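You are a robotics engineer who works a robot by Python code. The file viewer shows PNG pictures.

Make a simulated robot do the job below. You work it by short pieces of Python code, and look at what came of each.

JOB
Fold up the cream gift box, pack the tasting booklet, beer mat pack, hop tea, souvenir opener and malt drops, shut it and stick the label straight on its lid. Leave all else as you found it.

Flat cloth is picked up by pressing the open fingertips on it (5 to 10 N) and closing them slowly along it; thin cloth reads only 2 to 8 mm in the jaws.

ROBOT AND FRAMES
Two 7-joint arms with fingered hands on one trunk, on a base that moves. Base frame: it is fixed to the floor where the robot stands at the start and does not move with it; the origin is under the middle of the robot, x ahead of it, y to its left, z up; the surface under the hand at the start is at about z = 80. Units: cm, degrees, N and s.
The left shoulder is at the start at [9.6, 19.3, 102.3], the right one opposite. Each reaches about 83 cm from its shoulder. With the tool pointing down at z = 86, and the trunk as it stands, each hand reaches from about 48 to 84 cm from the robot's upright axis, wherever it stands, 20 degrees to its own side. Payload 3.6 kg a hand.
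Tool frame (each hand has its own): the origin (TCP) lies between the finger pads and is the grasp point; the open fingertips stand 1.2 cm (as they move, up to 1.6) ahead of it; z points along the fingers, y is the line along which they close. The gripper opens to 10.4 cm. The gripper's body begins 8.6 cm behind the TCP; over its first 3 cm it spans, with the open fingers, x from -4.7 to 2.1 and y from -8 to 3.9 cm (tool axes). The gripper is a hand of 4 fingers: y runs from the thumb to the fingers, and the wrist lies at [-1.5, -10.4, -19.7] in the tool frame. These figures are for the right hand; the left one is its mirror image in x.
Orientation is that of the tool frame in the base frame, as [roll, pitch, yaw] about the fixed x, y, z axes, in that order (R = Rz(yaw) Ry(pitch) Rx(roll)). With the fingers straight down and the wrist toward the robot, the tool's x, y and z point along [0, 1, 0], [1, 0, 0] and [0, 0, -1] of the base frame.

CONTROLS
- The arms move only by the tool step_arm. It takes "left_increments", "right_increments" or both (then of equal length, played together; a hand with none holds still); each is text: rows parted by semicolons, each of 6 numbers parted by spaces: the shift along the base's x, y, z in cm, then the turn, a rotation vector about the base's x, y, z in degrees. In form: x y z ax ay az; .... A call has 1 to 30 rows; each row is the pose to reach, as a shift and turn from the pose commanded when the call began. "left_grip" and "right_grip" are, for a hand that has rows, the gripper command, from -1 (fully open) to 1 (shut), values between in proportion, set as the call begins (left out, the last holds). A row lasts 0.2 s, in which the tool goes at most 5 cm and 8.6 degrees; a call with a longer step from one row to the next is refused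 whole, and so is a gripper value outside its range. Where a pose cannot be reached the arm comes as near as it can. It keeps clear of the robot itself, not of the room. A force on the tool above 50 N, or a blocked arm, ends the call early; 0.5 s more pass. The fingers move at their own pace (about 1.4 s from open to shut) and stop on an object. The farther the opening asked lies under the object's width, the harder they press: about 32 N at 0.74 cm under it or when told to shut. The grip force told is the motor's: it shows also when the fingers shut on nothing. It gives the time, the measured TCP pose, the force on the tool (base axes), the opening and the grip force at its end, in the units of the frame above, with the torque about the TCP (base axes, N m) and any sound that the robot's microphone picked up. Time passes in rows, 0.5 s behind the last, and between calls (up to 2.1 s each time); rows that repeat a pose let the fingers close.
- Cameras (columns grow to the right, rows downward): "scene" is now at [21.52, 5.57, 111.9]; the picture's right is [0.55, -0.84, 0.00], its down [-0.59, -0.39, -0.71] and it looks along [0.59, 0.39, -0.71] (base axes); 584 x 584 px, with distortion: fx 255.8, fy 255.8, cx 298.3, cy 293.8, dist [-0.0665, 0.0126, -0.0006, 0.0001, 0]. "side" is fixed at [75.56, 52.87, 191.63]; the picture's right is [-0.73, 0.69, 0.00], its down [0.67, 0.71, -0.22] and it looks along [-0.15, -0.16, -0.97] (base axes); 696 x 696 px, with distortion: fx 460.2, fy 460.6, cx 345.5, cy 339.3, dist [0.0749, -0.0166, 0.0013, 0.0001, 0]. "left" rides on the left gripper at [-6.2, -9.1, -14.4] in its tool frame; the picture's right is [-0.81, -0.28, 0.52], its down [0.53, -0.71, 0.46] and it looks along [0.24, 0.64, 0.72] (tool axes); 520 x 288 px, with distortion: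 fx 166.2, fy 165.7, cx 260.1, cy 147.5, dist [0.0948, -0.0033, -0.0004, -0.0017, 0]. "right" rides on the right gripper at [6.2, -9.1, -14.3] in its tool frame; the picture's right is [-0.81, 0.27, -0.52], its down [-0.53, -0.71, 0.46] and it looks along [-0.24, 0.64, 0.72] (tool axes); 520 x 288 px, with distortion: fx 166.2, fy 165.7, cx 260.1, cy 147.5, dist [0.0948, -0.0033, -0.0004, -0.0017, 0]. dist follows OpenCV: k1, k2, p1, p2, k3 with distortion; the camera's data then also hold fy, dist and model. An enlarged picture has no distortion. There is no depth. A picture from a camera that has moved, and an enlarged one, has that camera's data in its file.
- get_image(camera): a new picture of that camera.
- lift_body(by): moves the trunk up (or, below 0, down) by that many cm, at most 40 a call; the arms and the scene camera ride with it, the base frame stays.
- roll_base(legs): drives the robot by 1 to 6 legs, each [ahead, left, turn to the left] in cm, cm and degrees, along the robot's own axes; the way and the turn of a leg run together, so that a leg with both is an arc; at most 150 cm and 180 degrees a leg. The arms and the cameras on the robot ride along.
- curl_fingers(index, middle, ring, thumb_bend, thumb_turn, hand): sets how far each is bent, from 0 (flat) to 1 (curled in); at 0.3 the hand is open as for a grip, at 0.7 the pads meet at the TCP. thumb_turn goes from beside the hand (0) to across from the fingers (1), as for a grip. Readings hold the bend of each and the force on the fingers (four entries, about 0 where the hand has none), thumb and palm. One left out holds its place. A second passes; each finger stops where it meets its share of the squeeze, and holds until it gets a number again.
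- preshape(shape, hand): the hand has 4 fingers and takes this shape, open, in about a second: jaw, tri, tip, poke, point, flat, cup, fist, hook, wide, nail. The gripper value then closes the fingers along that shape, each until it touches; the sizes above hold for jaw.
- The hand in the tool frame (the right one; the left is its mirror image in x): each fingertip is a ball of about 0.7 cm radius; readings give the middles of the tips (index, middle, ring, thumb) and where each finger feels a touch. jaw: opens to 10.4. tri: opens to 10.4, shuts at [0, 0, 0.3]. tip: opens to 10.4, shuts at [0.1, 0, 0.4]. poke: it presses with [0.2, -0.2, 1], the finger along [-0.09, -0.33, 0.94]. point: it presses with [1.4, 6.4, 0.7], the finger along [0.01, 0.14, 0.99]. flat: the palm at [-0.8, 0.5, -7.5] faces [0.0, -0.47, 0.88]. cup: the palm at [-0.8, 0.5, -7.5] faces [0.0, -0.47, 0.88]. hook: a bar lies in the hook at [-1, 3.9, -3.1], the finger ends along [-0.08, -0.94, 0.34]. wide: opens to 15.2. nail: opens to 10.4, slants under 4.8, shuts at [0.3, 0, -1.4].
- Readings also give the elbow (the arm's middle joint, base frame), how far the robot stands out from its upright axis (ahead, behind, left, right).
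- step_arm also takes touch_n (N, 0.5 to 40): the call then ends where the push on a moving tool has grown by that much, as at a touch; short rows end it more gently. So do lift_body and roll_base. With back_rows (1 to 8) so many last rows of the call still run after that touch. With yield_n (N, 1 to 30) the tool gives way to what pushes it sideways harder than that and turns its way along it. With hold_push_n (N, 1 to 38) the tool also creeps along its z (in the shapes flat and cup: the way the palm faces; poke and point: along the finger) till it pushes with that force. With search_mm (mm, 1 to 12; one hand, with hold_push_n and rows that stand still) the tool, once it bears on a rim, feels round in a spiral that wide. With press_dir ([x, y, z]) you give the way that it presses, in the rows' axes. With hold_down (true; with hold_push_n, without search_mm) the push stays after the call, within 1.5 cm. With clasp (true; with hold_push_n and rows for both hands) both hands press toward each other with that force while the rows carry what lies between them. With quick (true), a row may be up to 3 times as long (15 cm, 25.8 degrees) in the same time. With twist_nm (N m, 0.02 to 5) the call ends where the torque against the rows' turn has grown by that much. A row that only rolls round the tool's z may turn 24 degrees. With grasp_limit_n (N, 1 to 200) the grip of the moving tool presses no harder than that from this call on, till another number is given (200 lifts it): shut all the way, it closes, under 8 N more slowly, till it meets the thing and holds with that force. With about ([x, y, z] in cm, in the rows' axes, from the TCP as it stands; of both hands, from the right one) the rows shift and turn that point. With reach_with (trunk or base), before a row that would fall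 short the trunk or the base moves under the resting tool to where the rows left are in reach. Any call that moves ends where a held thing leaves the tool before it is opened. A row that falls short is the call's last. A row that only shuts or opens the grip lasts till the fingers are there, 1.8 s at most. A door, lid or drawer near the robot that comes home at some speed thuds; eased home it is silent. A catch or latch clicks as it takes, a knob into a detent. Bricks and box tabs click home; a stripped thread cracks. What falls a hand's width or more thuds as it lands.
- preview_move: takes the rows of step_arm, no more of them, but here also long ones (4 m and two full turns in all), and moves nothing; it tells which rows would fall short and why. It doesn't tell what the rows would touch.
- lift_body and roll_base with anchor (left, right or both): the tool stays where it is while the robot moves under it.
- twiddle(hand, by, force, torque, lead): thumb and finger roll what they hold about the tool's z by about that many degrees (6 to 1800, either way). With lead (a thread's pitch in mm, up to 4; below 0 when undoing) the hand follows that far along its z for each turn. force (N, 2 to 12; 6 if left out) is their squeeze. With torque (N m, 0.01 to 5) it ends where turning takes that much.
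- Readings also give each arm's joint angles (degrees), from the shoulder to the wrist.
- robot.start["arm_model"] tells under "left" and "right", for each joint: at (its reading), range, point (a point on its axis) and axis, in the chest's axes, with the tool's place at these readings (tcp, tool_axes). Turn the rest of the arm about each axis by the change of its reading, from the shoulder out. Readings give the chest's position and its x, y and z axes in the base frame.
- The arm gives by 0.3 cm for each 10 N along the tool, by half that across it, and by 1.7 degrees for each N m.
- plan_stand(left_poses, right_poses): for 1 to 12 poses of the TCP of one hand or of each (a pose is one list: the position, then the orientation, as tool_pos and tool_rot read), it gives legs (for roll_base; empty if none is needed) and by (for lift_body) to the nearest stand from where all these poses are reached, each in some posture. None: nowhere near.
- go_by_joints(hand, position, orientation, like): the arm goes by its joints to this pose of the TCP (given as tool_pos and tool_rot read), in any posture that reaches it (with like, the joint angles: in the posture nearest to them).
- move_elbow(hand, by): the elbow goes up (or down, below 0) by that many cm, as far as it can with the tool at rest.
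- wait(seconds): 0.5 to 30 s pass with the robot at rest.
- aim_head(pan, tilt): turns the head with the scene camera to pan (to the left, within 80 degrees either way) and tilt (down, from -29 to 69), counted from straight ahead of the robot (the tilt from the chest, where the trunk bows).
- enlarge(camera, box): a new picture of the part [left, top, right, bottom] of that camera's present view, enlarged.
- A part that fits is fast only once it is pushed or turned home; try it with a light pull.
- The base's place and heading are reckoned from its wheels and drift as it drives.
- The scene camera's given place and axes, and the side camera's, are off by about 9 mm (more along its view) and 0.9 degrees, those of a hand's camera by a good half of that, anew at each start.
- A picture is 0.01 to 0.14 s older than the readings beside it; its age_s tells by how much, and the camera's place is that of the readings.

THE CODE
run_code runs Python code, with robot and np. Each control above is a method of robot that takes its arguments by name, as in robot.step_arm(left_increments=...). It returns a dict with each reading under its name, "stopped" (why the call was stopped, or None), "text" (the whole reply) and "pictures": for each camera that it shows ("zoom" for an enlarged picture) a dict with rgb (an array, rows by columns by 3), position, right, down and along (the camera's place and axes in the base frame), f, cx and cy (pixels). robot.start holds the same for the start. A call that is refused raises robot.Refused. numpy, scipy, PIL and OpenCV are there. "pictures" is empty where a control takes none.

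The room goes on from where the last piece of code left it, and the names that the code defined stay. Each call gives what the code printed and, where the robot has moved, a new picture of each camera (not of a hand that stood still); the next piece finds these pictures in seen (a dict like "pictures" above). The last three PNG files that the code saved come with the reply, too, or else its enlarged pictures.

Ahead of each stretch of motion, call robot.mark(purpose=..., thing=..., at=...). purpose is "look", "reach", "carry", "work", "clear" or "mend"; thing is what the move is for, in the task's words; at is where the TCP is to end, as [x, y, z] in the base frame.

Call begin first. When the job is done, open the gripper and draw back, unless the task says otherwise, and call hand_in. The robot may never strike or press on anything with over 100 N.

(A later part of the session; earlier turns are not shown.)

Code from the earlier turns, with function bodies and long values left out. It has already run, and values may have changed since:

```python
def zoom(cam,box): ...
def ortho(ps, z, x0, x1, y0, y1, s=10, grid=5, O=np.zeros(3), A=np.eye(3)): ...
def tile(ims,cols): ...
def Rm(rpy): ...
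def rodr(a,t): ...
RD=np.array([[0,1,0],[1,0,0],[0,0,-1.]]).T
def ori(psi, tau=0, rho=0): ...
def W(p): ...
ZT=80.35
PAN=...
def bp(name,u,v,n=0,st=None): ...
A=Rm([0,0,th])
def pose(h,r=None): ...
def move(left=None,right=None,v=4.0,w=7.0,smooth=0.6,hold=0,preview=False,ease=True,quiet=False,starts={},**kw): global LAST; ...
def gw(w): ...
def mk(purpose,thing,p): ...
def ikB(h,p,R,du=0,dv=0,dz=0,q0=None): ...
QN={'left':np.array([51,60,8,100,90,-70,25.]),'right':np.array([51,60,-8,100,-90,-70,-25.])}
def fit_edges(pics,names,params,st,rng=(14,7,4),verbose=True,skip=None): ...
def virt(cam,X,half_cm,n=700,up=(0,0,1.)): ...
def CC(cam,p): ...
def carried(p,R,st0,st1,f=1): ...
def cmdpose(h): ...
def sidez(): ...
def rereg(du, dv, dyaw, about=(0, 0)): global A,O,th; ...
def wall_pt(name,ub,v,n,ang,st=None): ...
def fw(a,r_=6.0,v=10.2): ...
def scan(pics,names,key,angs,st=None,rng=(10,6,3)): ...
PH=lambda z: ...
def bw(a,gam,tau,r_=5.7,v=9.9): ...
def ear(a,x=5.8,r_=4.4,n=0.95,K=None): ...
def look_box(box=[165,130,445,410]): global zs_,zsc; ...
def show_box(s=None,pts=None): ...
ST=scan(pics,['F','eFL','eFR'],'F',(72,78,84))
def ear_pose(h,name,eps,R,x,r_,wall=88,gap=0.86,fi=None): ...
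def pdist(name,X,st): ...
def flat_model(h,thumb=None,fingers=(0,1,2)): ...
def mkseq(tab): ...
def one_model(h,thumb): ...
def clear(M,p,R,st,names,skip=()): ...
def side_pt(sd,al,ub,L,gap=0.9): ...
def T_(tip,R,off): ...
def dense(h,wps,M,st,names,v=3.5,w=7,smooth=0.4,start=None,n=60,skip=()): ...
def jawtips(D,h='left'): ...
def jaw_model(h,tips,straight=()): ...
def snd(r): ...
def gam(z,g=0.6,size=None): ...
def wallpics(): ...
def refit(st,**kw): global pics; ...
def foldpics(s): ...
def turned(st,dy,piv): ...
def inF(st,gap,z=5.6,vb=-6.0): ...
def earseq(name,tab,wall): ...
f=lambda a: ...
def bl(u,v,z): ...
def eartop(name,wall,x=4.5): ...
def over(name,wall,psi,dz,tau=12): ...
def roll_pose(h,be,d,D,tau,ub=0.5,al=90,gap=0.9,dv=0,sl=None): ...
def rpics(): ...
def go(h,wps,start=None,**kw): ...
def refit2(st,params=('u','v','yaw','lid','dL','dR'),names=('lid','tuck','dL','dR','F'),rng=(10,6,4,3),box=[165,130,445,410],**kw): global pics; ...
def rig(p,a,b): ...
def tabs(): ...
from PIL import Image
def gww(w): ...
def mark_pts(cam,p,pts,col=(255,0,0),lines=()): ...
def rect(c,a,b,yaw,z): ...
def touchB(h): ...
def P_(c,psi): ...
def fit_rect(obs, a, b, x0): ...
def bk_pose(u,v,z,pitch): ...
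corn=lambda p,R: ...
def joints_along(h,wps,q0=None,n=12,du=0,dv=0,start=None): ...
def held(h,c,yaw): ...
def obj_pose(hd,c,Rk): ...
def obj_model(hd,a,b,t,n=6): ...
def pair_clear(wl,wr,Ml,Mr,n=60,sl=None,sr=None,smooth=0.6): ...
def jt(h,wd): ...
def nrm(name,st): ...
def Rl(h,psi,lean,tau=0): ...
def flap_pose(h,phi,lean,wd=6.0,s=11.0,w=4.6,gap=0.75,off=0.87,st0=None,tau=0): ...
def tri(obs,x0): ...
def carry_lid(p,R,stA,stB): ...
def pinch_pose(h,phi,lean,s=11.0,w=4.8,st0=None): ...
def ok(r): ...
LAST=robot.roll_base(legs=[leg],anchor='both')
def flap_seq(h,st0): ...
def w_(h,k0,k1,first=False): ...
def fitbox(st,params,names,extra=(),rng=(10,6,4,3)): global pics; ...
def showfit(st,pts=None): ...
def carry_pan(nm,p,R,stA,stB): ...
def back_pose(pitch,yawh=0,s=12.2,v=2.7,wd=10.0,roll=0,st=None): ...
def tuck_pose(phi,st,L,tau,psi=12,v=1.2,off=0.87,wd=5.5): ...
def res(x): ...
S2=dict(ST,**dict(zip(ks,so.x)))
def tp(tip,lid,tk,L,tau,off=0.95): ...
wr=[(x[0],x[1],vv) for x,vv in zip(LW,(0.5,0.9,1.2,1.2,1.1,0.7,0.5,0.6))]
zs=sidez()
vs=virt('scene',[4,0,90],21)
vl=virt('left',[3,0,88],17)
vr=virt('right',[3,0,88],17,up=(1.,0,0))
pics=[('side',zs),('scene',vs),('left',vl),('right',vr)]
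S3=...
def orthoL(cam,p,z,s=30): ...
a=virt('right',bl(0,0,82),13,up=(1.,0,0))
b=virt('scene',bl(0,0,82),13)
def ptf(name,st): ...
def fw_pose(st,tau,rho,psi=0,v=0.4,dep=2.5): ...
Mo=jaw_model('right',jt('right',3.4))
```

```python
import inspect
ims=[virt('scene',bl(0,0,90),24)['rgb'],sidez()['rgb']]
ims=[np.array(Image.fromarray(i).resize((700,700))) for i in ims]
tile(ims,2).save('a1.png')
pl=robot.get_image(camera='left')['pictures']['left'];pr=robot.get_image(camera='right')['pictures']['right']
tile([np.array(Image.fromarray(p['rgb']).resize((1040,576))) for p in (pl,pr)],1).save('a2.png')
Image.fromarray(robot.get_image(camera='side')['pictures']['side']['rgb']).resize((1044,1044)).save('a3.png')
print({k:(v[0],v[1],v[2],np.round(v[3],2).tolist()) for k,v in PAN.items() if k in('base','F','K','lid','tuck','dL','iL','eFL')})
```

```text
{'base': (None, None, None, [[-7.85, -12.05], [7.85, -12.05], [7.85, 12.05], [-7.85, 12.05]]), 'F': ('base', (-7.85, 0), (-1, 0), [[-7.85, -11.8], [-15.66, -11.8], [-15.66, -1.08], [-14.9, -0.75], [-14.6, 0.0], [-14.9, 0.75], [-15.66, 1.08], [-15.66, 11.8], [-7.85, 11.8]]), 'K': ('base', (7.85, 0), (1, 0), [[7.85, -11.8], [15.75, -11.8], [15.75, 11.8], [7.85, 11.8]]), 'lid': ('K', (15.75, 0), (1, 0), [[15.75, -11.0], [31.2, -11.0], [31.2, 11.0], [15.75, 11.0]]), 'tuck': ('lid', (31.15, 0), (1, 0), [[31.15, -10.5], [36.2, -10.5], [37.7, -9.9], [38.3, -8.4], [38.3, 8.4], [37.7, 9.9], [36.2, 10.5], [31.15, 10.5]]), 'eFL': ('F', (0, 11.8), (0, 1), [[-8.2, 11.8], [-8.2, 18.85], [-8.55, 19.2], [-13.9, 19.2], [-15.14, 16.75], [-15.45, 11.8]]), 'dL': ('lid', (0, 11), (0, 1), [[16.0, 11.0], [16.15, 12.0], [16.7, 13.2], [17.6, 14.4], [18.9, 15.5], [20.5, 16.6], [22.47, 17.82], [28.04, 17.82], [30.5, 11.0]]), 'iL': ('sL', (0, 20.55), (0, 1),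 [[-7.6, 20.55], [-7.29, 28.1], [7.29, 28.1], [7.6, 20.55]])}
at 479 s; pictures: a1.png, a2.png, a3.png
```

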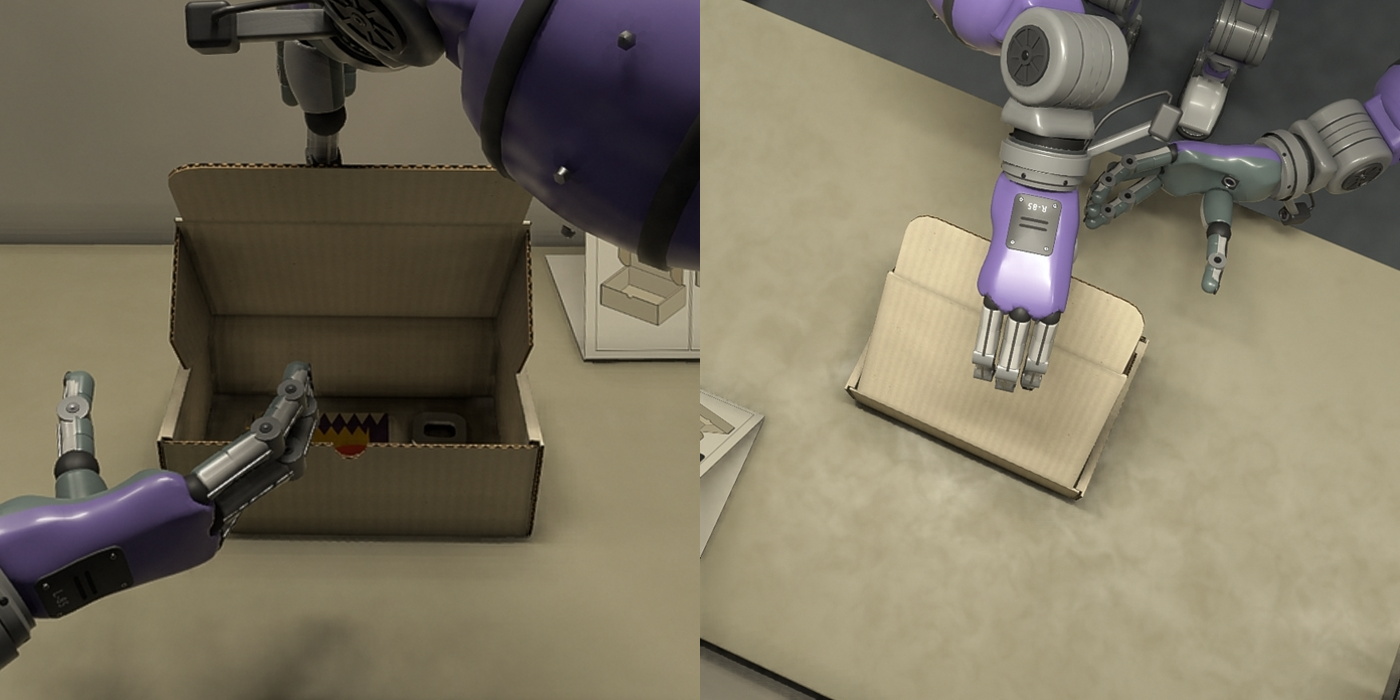

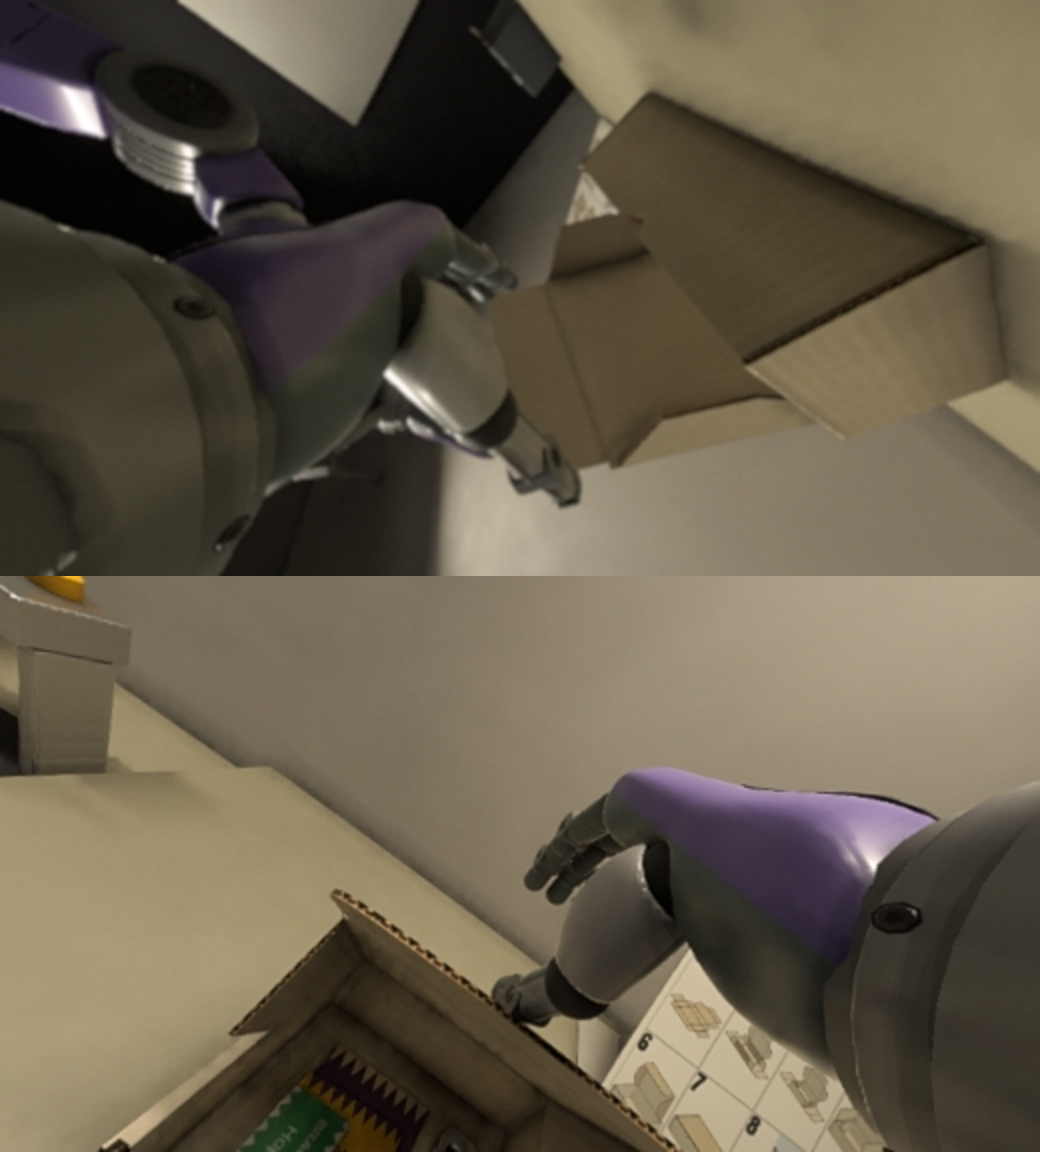

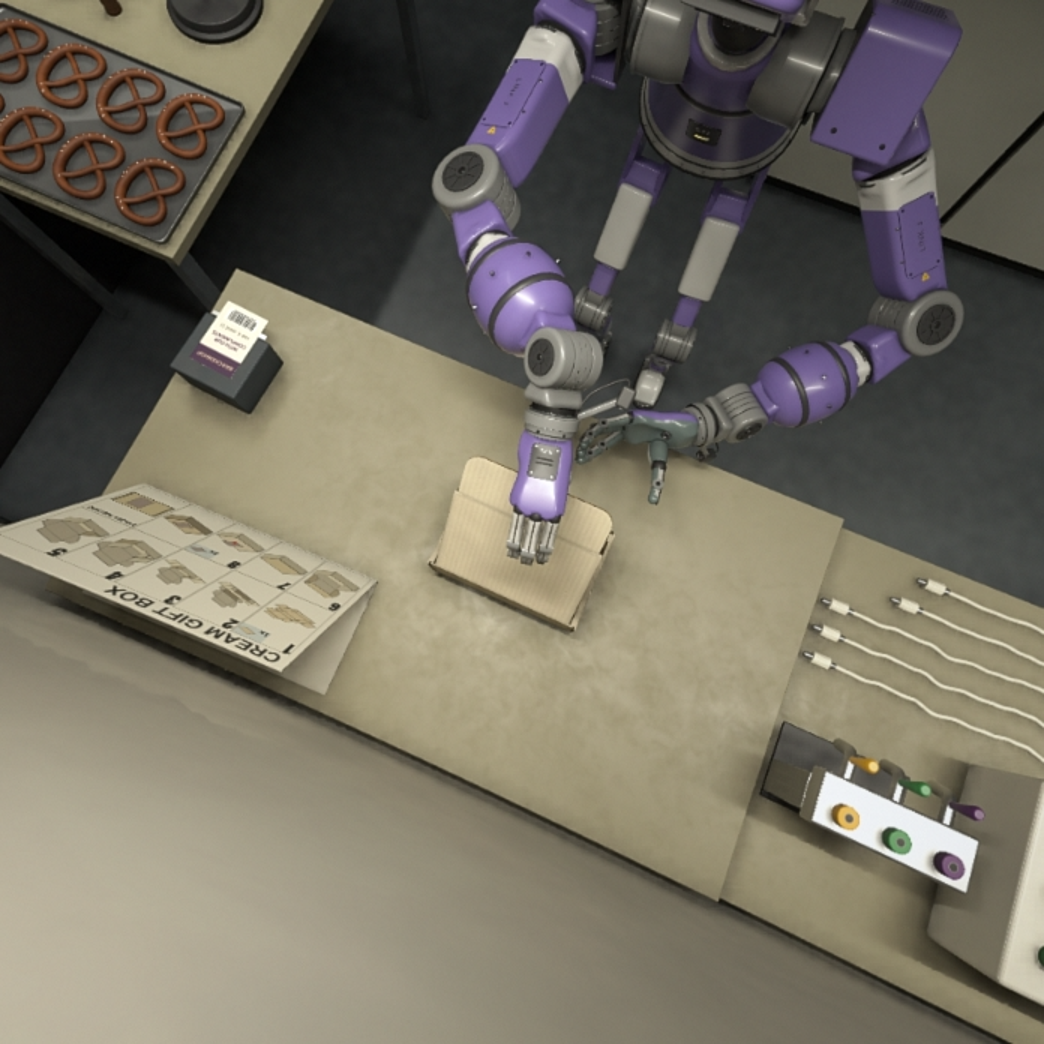

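```python
z=zoom('side',[0,290,260,470]);Image.fromarray(z['rgb']).rotate(180).resize((1400,int(1400*z['rgb'].shape[0]/z['rgb'].shape[1]))).save('a1.png')
p=robot.get_image(camera='scene')['pictures']['scene'];Image.fromarray(p['rgb']).resize((1168,1168)).save('a2.png')
print(LAST['text'])
```

```text
time_s: 479.0
left_tool_pos: [45.69, 44.33, 95.79]
left_tool_rot: [-1.3, -75.9, -164.1]
left_force: [-0.1, 0.2, 0.2]
left_wrist_torque: [0.01, 0.0, -0.05]
left_gripper_width: 10.58
left_grasp_force: 0.0
left_shape: wide
left_bend: [0.3, 0.29, 0.28, 0.36, 0.97]
left_finger forces: [0.0, 0.1, 0.0, 0.1, 0.0, 0.0]
left_fingertips: [[-0.6, 5.69, 0.33], [1.14, 6.1, 0.23], [2.73, 6.15, -0.12], [-0.06, -6.14, 0.0]]
left_joint angles: [61.3, 45.6, -54.2, 100.9, -138.4, -15.1, 91.5]
left_elbow: [-3.38, 57.78, 96.26]
right_tool_pos: [61.09, 44.1, 105.58]
right_tool_rot: [156.0, -0.2, 125.0]
right_force: [0.1, 0.0, 0.3]
right_wrist_torque: [-0.02, 0.03, 0.01]
right_gripper_width: 5.41
right_grasp_force: 0.1
right_shape: jaw
right_bend: [0.49, 0.49, 0.49, 0.5, 1.0]
right_finger forces: [0.0, 0.1, 0.0, 0.1, 0.2, 0.0]
right_fingertips: [[0.62, 3.41, 0.41], [-1.11, 3.42, 0.34], [-2.78, 3.49, 0.04], [0.13, -3.51, 0.33]]
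right_joint angles: [111.7, 11.6, -67.2, 66.2, 33.9, -58.8, 45.5]
right_elbow: [37.45, 6.85, 112.44]
right joints allow a turn about the tool's z of: [60.0, -60.0]
trunk travel left (down, up): [-38.7, 14.9]
robot x, y, heading: [-7.04, 12.52, 23.6]
stands out: [80.1, 26.2, 47.7, 30.6]
chest position: [-1.71, 14.53, 116.31]
chest axes: [[0.8005, 0.3459, -0.4895], [-0.3967, 0.9179, -0.0001], [0.4493, 0.1942, 0.872]]
head pan, tilt: [0.0, 48.0]
at 479 s; pictures: a1.png, a2.png
```

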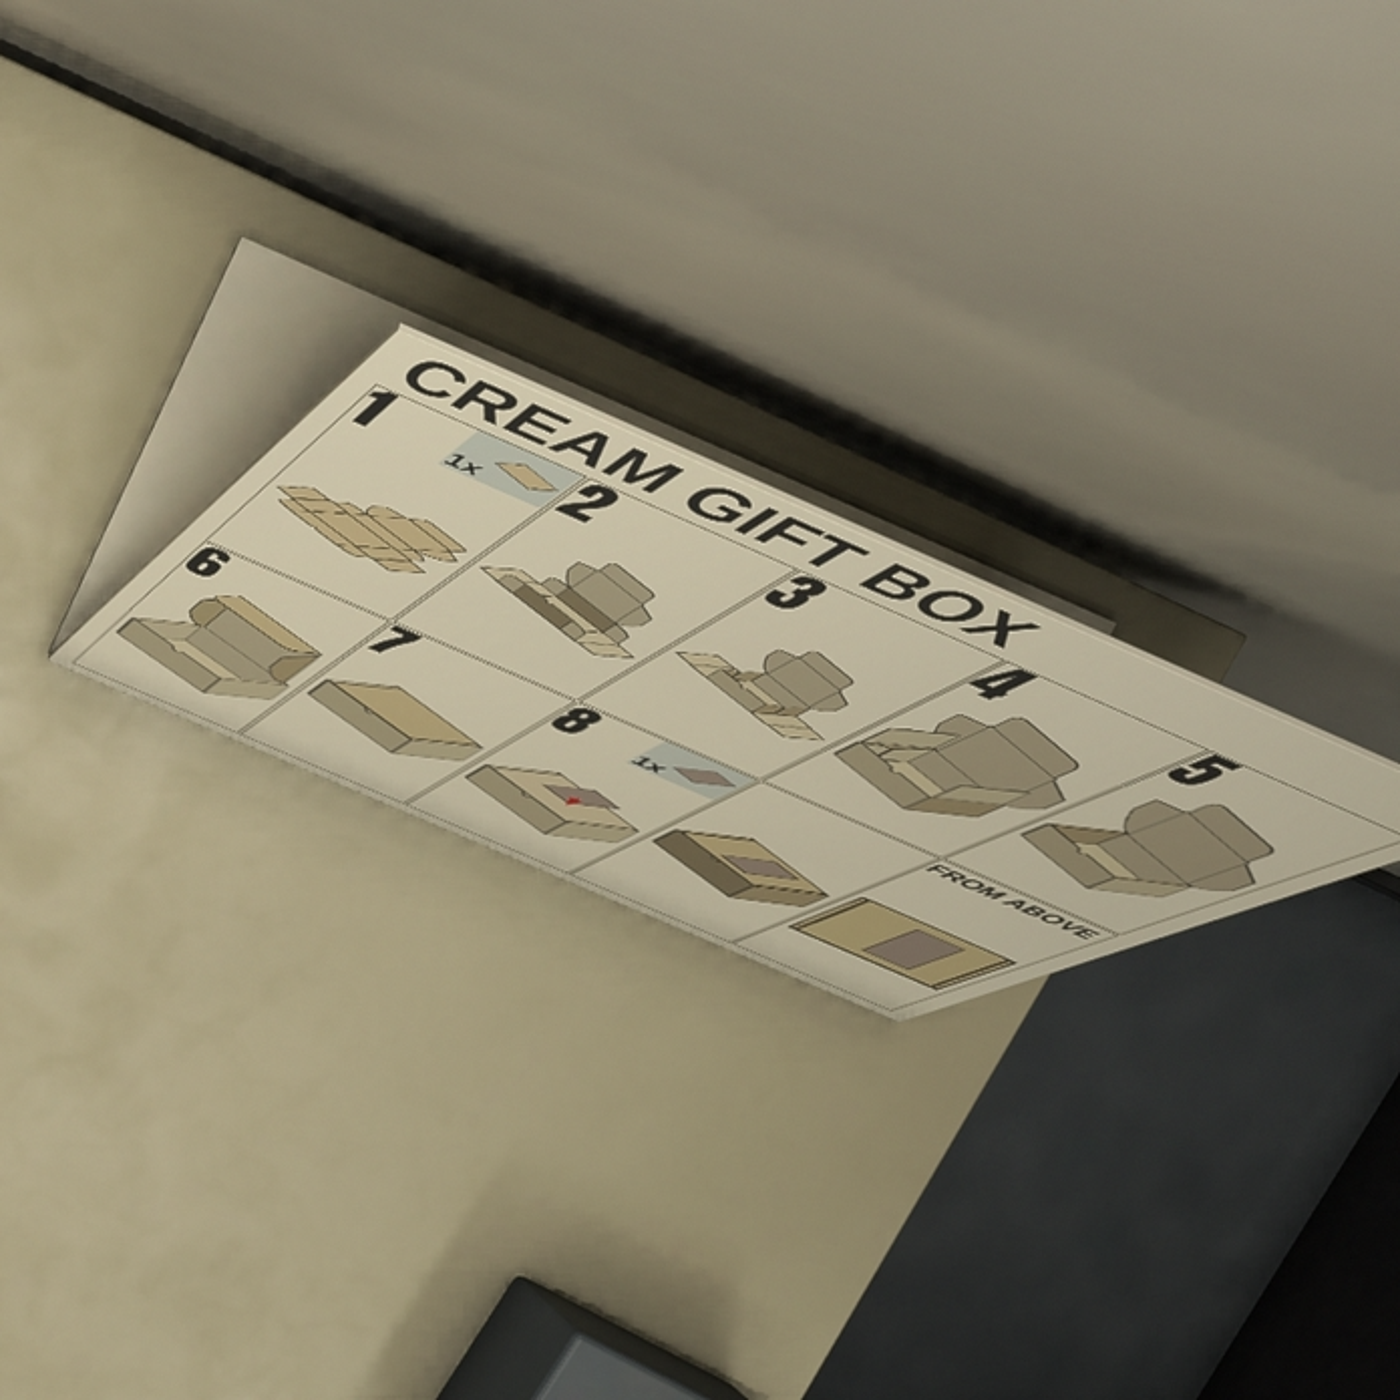

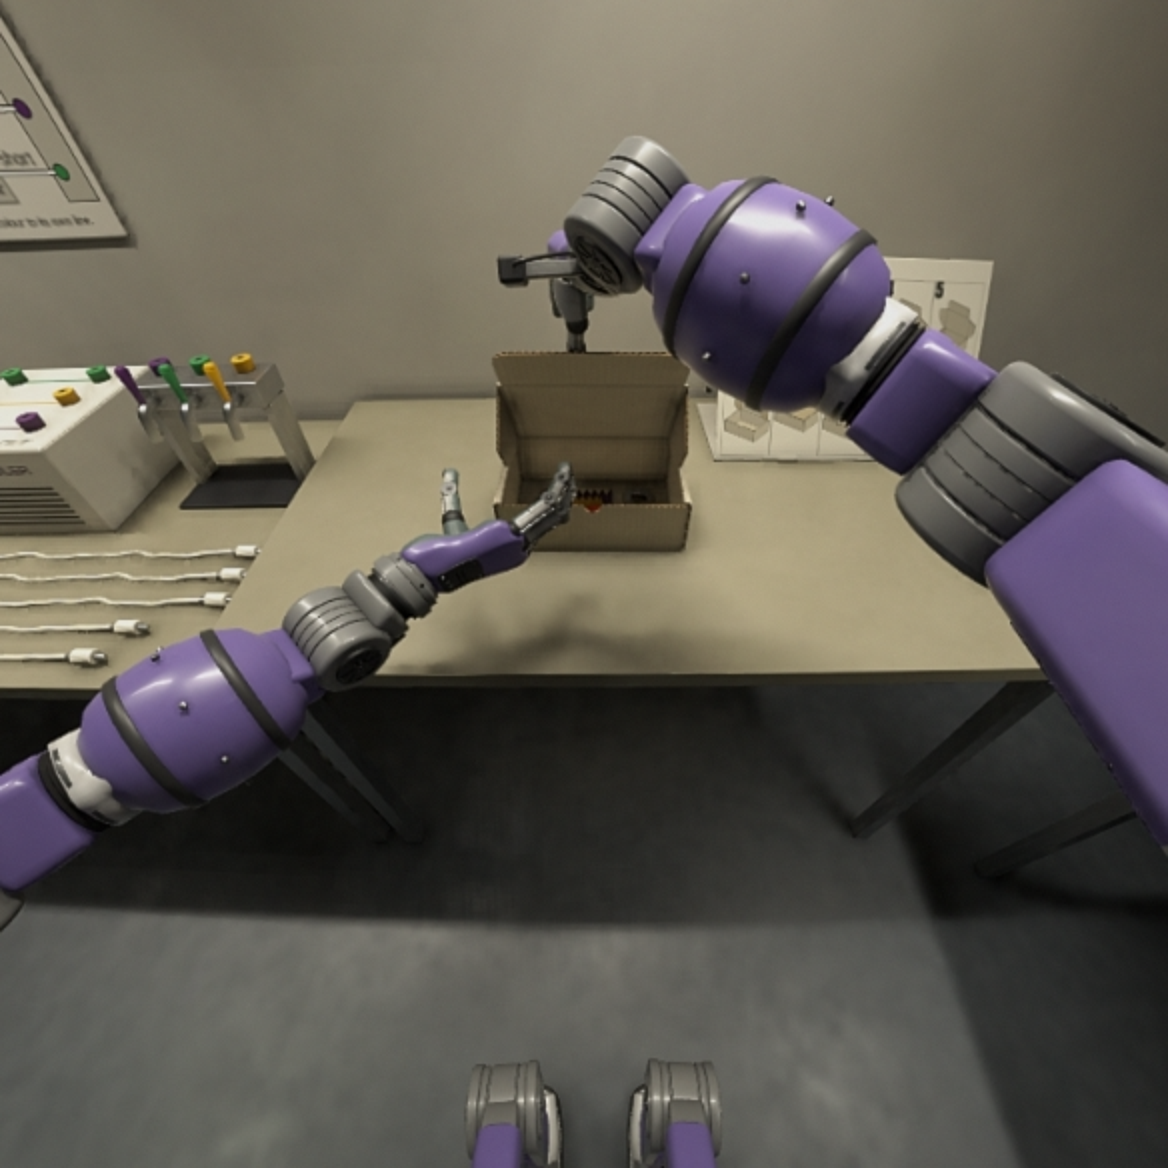

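```python
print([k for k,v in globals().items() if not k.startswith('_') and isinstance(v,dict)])
for nm in ['OBJ','IT','ITEMS','DIM','SZ']:
    if nm in globals(): print(nm,globals()[nm])
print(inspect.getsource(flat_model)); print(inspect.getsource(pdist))
S2=dict(ST,u=-13.2,yaw=0,v=0)
TL=np.array(LAST['left_fingertips'])
ML=jaw_model('left',TL)
def bs_pose(st,v,lean,psi=-87.5,z=86.3,off=1.0,tau=0):
    R=Rm([0,0,st['yaw']])@Rm([0,-lean,0])@ori(psi,tau)
    X=ML[0][:,:3]@R.T
    p=bp('base',7.85+2,v,0,st);p[2]=z
    # slide forward until nearest hand part is 'off' from K
    for it in range(40):
        d=(pdist('K',X+p,st)-ML[0][:,3]).min()
        p=p-Rm([0,0,st['yaw']])@np.array([1,0,0])*(d-off)*0.7
    return p,R
for lean in (5,12,20,28):
  for psi in (-87.5,):
    p,R=bs_pose(S2,4.5,lean,psi,off=0.1)
    for du in (0,6):
        q,e,mg,pts=ikB('left',p,R,du,0,0,np.array(LAST['left_joint angles'],float))
        q2,e2,mg2,_=ikB('left',p,R,du,0,0,QN['left'])
        print(lean,du,np.round(p,1),np.round(q).astype(int).tolist(),round(float(e),2),round(float(mg)),'|',np.round(q2).astype(int).tolist(),round(float(e2),2),round(float(mg2)))
    for lid in (41.6,60): print('   ',lid,clear(ML,p,R,dict(S2,lid=lid),['lid','tuck','dL','K','table']))
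print(robot.start['arm_model']['left'])
```

```text
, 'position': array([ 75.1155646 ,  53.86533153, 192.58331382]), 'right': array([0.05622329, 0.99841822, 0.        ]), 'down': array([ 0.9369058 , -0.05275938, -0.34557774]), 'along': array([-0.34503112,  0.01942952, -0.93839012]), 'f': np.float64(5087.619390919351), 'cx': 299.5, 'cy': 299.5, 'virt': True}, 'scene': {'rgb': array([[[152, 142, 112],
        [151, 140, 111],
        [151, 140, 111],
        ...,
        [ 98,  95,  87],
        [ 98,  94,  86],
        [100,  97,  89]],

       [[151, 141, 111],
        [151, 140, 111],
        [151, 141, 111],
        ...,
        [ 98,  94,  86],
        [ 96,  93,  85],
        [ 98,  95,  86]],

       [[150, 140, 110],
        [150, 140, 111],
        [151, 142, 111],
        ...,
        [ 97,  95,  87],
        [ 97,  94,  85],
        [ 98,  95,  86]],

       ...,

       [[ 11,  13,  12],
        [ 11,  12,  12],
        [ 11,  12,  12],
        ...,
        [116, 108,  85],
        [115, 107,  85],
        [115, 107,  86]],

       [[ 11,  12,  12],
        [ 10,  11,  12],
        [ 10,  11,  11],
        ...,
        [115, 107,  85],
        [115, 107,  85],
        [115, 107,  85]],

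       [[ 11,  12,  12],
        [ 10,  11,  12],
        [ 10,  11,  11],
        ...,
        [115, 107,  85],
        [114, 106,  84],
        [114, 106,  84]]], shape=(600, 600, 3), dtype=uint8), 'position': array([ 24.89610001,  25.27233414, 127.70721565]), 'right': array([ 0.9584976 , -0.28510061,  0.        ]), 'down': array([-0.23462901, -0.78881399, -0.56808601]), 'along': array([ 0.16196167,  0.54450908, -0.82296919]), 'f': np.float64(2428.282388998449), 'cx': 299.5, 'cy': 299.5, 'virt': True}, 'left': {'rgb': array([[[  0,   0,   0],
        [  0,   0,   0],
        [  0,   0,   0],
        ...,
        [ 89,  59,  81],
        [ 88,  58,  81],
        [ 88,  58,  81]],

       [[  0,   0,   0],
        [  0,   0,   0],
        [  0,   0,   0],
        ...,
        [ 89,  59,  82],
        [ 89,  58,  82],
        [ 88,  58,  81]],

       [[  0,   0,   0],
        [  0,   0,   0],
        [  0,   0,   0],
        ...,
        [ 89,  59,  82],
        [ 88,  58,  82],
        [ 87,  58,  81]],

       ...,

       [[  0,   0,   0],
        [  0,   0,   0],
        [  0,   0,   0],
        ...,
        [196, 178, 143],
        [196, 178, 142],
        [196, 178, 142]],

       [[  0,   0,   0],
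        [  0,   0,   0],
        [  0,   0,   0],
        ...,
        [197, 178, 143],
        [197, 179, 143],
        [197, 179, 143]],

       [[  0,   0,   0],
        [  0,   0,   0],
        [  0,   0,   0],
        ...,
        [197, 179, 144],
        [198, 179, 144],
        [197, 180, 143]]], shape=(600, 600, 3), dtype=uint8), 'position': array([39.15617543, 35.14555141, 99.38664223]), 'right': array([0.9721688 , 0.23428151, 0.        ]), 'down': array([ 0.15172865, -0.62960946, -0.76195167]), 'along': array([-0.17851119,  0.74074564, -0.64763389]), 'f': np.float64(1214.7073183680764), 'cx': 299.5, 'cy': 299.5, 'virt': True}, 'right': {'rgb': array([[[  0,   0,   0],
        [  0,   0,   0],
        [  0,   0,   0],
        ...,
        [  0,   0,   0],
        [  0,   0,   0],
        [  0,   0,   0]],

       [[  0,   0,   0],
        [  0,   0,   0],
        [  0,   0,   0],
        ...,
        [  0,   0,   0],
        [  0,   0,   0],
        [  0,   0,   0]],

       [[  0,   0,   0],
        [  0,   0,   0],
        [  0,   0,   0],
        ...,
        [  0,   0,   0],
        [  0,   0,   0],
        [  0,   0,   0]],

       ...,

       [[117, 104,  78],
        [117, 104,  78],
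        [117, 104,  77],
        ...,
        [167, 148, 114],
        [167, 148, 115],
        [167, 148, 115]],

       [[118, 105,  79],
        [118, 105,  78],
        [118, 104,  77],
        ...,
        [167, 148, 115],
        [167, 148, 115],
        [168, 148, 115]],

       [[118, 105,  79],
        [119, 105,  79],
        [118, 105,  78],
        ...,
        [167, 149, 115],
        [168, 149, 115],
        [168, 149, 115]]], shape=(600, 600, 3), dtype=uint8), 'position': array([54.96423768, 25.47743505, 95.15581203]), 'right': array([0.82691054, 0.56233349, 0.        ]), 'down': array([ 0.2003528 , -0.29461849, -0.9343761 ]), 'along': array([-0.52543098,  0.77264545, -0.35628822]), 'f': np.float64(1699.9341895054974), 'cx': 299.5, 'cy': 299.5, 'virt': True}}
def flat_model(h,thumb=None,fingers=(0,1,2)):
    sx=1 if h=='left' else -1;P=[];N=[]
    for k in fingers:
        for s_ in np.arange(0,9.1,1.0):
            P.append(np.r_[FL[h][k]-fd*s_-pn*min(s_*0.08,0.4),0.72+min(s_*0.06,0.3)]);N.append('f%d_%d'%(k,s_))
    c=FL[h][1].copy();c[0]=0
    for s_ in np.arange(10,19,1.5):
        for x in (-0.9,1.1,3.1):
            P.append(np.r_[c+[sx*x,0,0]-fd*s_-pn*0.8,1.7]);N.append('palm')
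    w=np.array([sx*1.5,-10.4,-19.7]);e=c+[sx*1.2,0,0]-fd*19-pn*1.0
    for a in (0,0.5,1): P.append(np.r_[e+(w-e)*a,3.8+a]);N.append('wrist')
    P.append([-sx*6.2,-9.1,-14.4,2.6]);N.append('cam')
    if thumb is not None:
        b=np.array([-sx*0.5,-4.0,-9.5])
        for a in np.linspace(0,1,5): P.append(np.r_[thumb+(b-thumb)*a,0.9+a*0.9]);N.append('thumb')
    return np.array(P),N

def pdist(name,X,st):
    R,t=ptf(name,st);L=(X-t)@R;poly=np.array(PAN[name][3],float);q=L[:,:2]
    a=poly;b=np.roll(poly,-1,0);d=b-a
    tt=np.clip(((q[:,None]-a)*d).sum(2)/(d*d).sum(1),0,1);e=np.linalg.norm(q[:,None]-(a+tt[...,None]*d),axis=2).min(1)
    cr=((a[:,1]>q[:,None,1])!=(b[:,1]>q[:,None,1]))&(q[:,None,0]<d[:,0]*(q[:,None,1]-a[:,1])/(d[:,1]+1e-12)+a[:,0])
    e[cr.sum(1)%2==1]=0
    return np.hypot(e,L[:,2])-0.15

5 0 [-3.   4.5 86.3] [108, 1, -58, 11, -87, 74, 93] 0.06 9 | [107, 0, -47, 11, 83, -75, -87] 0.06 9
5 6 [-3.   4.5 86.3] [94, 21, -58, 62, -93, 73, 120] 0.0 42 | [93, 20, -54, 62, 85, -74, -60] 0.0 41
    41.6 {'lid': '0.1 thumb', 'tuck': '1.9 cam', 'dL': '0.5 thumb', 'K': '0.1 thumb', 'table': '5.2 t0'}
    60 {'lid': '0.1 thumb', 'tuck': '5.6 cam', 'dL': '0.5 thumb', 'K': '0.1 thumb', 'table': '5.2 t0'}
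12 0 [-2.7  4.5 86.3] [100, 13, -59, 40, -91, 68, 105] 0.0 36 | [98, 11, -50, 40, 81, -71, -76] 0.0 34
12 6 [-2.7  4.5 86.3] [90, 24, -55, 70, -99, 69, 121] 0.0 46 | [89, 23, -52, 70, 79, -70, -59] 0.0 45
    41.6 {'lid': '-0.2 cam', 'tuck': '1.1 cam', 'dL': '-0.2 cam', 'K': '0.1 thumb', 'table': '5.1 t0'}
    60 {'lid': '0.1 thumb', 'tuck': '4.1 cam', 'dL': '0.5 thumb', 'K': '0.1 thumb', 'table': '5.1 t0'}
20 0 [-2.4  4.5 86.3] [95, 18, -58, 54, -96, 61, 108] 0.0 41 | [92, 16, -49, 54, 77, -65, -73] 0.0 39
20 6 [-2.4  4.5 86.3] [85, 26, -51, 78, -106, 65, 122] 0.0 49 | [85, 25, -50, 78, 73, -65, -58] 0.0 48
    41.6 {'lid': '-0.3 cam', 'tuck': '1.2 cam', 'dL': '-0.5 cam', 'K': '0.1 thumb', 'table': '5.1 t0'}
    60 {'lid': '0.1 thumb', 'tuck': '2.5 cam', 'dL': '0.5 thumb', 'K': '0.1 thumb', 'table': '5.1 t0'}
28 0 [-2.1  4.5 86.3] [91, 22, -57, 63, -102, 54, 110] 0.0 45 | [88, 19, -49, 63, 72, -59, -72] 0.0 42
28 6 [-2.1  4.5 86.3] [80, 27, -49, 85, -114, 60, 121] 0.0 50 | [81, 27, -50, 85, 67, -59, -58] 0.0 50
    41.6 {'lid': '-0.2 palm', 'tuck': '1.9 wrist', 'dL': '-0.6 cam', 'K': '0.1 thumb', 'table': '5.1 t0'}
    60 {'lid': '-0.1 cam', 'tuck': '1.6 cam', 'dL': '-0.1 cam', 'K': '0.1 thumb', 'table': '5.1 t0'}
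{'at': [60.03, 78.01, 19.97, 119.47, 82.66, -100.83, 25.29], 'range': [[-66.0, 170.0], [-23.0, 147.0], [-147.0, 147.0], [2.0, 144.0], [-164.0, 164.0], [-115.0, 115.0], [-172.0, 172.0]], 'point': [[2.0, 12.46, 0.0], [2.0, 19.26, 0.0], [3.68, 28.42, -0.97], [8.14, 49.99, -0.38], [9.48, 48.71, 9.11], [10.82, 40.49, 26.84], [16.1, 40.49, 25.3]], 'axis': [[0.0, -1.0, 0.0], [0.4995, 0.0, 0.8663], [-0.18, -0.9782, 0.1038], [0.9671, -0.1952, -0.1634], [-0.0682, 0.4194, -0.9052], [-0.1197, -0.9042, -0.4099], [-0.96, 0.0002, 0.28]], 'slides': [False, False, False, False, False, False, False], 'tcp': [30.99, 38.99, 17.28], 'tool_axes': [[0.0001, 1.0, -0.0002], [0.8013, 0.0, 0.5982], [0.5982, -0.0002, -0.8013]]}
at 479 s; pictures: none, as the robot has not moved
```

```python
pR0,RR0=pose('right');pL0,RL0=pose('left')
pG,RG=fw_pose(ST,16,6,0,v=0.4,dep=2.3)
print('grip',np.round(pG,2))
MR=jaw_model('right',jt('right',3.6));MR55=jaw_model('right',jt('right',5.4))
wr=[(pR0+[0.2,0,2.6],RR0,3),(np.array([-6.5,1.0,108.6]),ori(5,20,3)),(np.array([-7.6,0.5,103]),RG),(pG+[-1.0,0,9],RG),(pG+[0,0,4.2],RG)]
dense('right',wr,MR55,ST,['tuck','lid','F','dL','dR'],smooth=0.5)
dense('right',wr,MR,ST,['tuck','lid','F','dL','dR'],smooth=0.5)
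print(clear(MR,pG,RG,ST,['tuck','lid','F','dL','dR']))
joints_along('right',wr+[(pG,RG)],n=8)
RLs=Rm([0,-28,0])@ori(-87.5,0)
wl=[(np.array([-11,20,97.]),Rm([0,-85,0])@ori(-88,0)),(np.array([-7,25,99.]),RLs)]
joints_along('left',wl,n=12)
pair_clear(wl,wr,ML,MR55)
dense('left',wl,ML,ST,['tuck','lid','F','dL','oL','table'])
move(left=wl,right=wr,preview=True)
```

```text
grip [-4.120e+00  7.000e-02  8.609e+01]
{'tuck': (-0.6, 'c1', 0.66), 'lid': (2.0, 'c1', 0.85), 'F': (2.5, 'thumb', 1.0), 'dL': (9.2, 'thumb', 0.0), 'dR': (7.4, 'c2', 0.93)}
{'tuck': (-0.2, 'c1', 0.64), 'lid': (2.4, 'c1', 0.83), 'F': (1.8, 'thumb', 1.0), 'dL': (9.1, 'thumb', 0.0), 'dR': (7.4, 'c2', 0.97)}
{'tuck': '7.4 palm', 'lid': '6.9 c1', 'F': '1.5 thumb', 'dL': '9.5 c0', 'dR': '7.0 palm'}
[  4.3   2.1 105.6] [112, 11, -67, 66, 34, -59, 46] 0.0 34
[  2.3   1.8 108. ] [113, 13, -67, 72, 35, -65, 48] 0.0 36
[ -2.7   1.4 108.4] [115, 19, -70, 87, 36, -74, 59] 0.0 41
[ -6.5   0.9 106.7] [117, 23, -76, 96, 39, -79, 70] 0.0 36
[ -7.    0.5 101.8] [115, 24, -80, 97, 38, -78, 76] 0.0 37
[-5.6  0.2 96.7] [108, 23, -81, 94, 31, -73, 76] 0.0 42
[-4.5  0.1 91.4] [101, 22, -79, 89, 25, -68, 75] 0.0 45
[-4.1  0.1 86.1] [94, 20, -78, 84, 18, -64, 75] 0.0 43
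[-9.7  8.4 95.8] [77, 51, -77, 101, -110, -26, 71] 0.0 43
[-10.1  12.3  96.2] [77, 58, -75, 107, -99, -22, 68] 0.0 37
[-10.6  16.2  96.6] [75, 64, -71, 111, -89, -16, 65] 0.0 33
[-10.8  19.3  97. ] [76, 69, -68, 114, -70, -11, 54] 0.0 30
[-10.5  20.6  97.3] [88, 72, -78, 113, -49, -6, 43] 0.0 31
[-10.   21.3  97.5] [111, 72, -100, 112, -25, -4, 30] 0.0 32
[-9.5 21.9 97.8] [134, 68, -123, 109, -14, 0, 31] 0.0 24
[-9.  22.5 98. ] [133, 68, -117, 105, -64, 11, 87] 0.0 30
[-8.5 23.1 98.3] [113, 67, -88, 100, -74, 29, 96] 0.0 44
[-8.  23.8 98.5] [109, 64, -79, 94, -72, 40, 97] 0.0 50
[-7.5 24.4 98.8] [109, 60, -75, 86, -70, 51, 98] 0.0 58
[-7. 25. 99.] [111, 55, -74, 77, -68, 61, 99] 0.0 54
hands (np.float64(12.1), 't2', 'thumb', np.float64(0.0))
{'tuck': (9.1, 't2', 0.73), 'lid': (10.1, 't2', 0.88), 'F': (8.5, 'thumb', 0.0), 'dL': (8.0, 'thumb', 0.0), 'oL': (8.4, 'thumb', 0.0), 'table': (3.7, 'cam', 0.0)}
13 rows: every row is in reach
left fingertips at the last pose, as now bent (base frame): [[43.7, 55.3, 98.6], [45.2, 55.6, 99.4], [46.4, 56.1, 100.5], [38.8, 66.2, 98.8]]
right fingertips at the last pose, as now bent (base frame): [[56.9, 40.7, 91.0], [57.6, 39.1, 90.9], [58.3, 37.6, 91.0], [50.9, 37.6, 89.1]]
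at 479 s; pictures: scene, side
```

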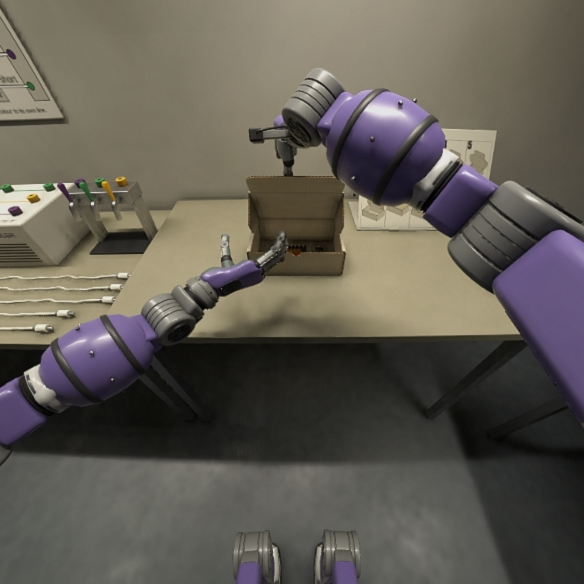

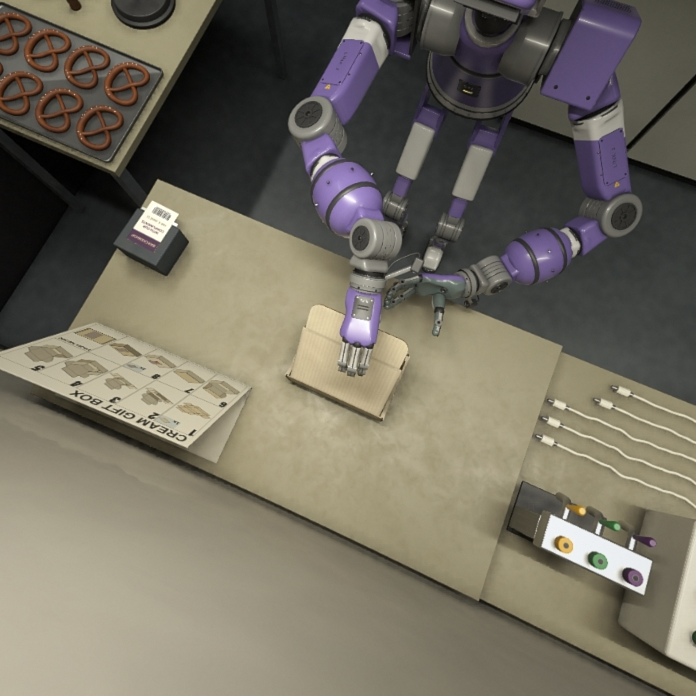

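```python
wr=[(pR0+[0.2,0,2.6],RR0,3),(np.array([-7.5,1.0,108.6]),ori(5,20,3)),(np.array([-9.6,0.5,105]),RG),(np.array([-9.2,0.4,101]),RG),(pG+[-1.6,0,9],RG),(pG+[0,0,4.2],RG)]
dense('right',wr,MR,ST,['tuck','lid','F','dL','dR'],smooth=0.5)
for dl in (25,-25):
    print(dl)
    wl=[(np.array([-10,22,97.]),Rm([0,0,dl])@Rm([0,-85,0])@ori(-88,0)),(np.array([-8,25,98.]),Rm([0,0,dl*0.8])@Rm([0,-55,0])@ori(-88,0)),(np.array([-6,25,99.]),RLs)]
    joints_along('left',wl,n=12)
```

```text
{'tuck': (0.2, 'thumb', 0.19), 'lid': (3.0, 'thumb', 0.0), 'F': (1.8, 'thumb', 1.0), 'dL': (9.1, 'thumb', 0.0), 'dR': (7.5, 'c2', 0.95)}
25
[-9.7  8.4 95.8] [77, 51, -77, 101, -110, -26, 71] 0.0 43
[-9.8 11.7 96.1] [67, 53, -64, 108, -87, -21, 49] 0.0 36
[-9.8 14.9 96.4] [66, 56, -62, 113, -60, -25, 26] 0.0 31
[-9.9 18.2 96.7] [69, 59, -64, 117, -42, -34, 15] 0.0 27
[-9.9 21.2 97. ] [71, 60, -65, 120, -29, -42, 8] 0.0 24
[-9.5 22.8 97.3] [77, 64, -65, 120, -12, -40, 3] 0.0 24
[-8.9 23.7 97.6] [85, 66, -67, 118, 10, -36, -6] 0.0 26
[-8.3 24.6 97.9] [93, 67, -70, 114, 34, -33, -19] 0.0 30
[-7.7 25.  98.2] [100, 66, -73, 107, 62, -34, -39] 0.0 37
[-7.1 25.  98.4] [102, 63, -70, 98, 85, -41, -59] 0.0 46
[-6.6 25.  98.7] [101, 58, -63, 87, 97, -54, -72] 0.0 57
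[-6. 25. 99.] [101, 50, -56, 74, 102, -69, -80] 0.0 46
-25
[-9.7  8.4 95.8] [77, 51, -77, 101, -110, -26, 71] 0.0 43
[-9.8 12.8 96.2] [97, 59, -98, 100, -118, -31, 94] 0.0 44
[-9.9 17.2 96.6] [112, 63, -115, 96, -132, -37, 119] 0.0 32
[-9.9 21.  96.9] [124, 63, -127, 89, -144, -46, 139] 0.0 20
[-9.5 22.7 97.2] [134, 62, -135, 88, -148, -44, 151] 0.0 12
[-9.  23.5 97.5] [143, 59, -144, 87, -150, -43, 162] 0.0 3
[-8.4 24.3 97.8] [148, 56, -147, 85, -155, -42, 172] 3.18 0
[-7.9 24.9 98. ] [155, 51, -147, 86, -156, -42, 172] 13.97 0
[-7.4 25.  98.3] [165, 49, -147, 92, -153, -37, 172] 24.66 0
[-7.  25.  98.5] [170, 46, -147, 97, -149, -33, 172] 31.9 0
[-6.5 25.  98.8] [170, 41, -147, 98, -143, -32, 172] 35.13 0
[-6. 25. 99.] [170, 36, -147, 100, -138, -32, 172] 38.67 0
at 479 s; pictures: none, as the robot has not moved
```

```python
wr=[(pR0+[0.3,0,3.3],RR0,3),(np.array([-7.5,1.0,109.0]),ori(5,20,3)),(np.array([-9.6,0.5,105]),RG),(np.array([-9.2,0.4,101]),RG),(pG+[-1.6,0,9],RG),(pG+[-0.3,0,5.5],RG)]
wl=[(np.array([-10,22,97.]),Rm([0,0,25])@Rm([0,-85,0])@ori(-88,0)),(np.array([-8,25,98.]),Rm([0,0,20])@Rm([0,-55,0])@ori(-88,0)),(np.array([-6,25,99.]),RLs)]
dense('right',wr,MR,ST,['tuck','lid','F'],smooth=0.5);pair_clear(wl,wr,ML,MR55)
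mk('mend','cream gift box',wr[-1][0])
r=move(left=wl,right=wr,smooth=0.5,right_grip=gw(3.4))
print(ok(r))
tile([virt('right',bl(-4,0,85),13,up=(1.,0,0))['rgb'],virt('scene',bl(0,0,90),22)['rgb']],2).save('a1.png')
```

```text
{'tuck': (0.8, 'thumb', 0.22), 'lid': (2.9, 'c1', 0.92), 'F': (2.8, 'thumb', 1.0)}
hands (np.float64(12.1), 't2', 'thumb', np.float64(0.0))
left p [-5.97 25.16 98.86] y [ 0.04 -1.    0.02] z [ 0.47 -0.   -0.88] F [ 0.3  0.1 -0.1] w 10.65 g 0.1 ff [0.0, 0.0, 0.0, 0.0, 0.0, 0.1] q [84, 23, 0, 73, -121, 101, 94]
right p [-4.63  0.12 91.71] y [ 0.96 -0.01  0.28] z [ 0.28  0.1  -0.96] F [ 0.2  0.2 -0.8] w 3.31 g 0.0 ff [0.1, 0.0, 0.1, 0.1, 0.1, 0.1] q [97, 21, -72, 89, 22, -70, 70]
  | left joints allow a turn about the tool's z of: [310.0, -80.0] | right joints allow a turn about the tool's z of: [90.0, -110.0]
True
at 483 s; pictures: scene, right, left, side, a1.png
```

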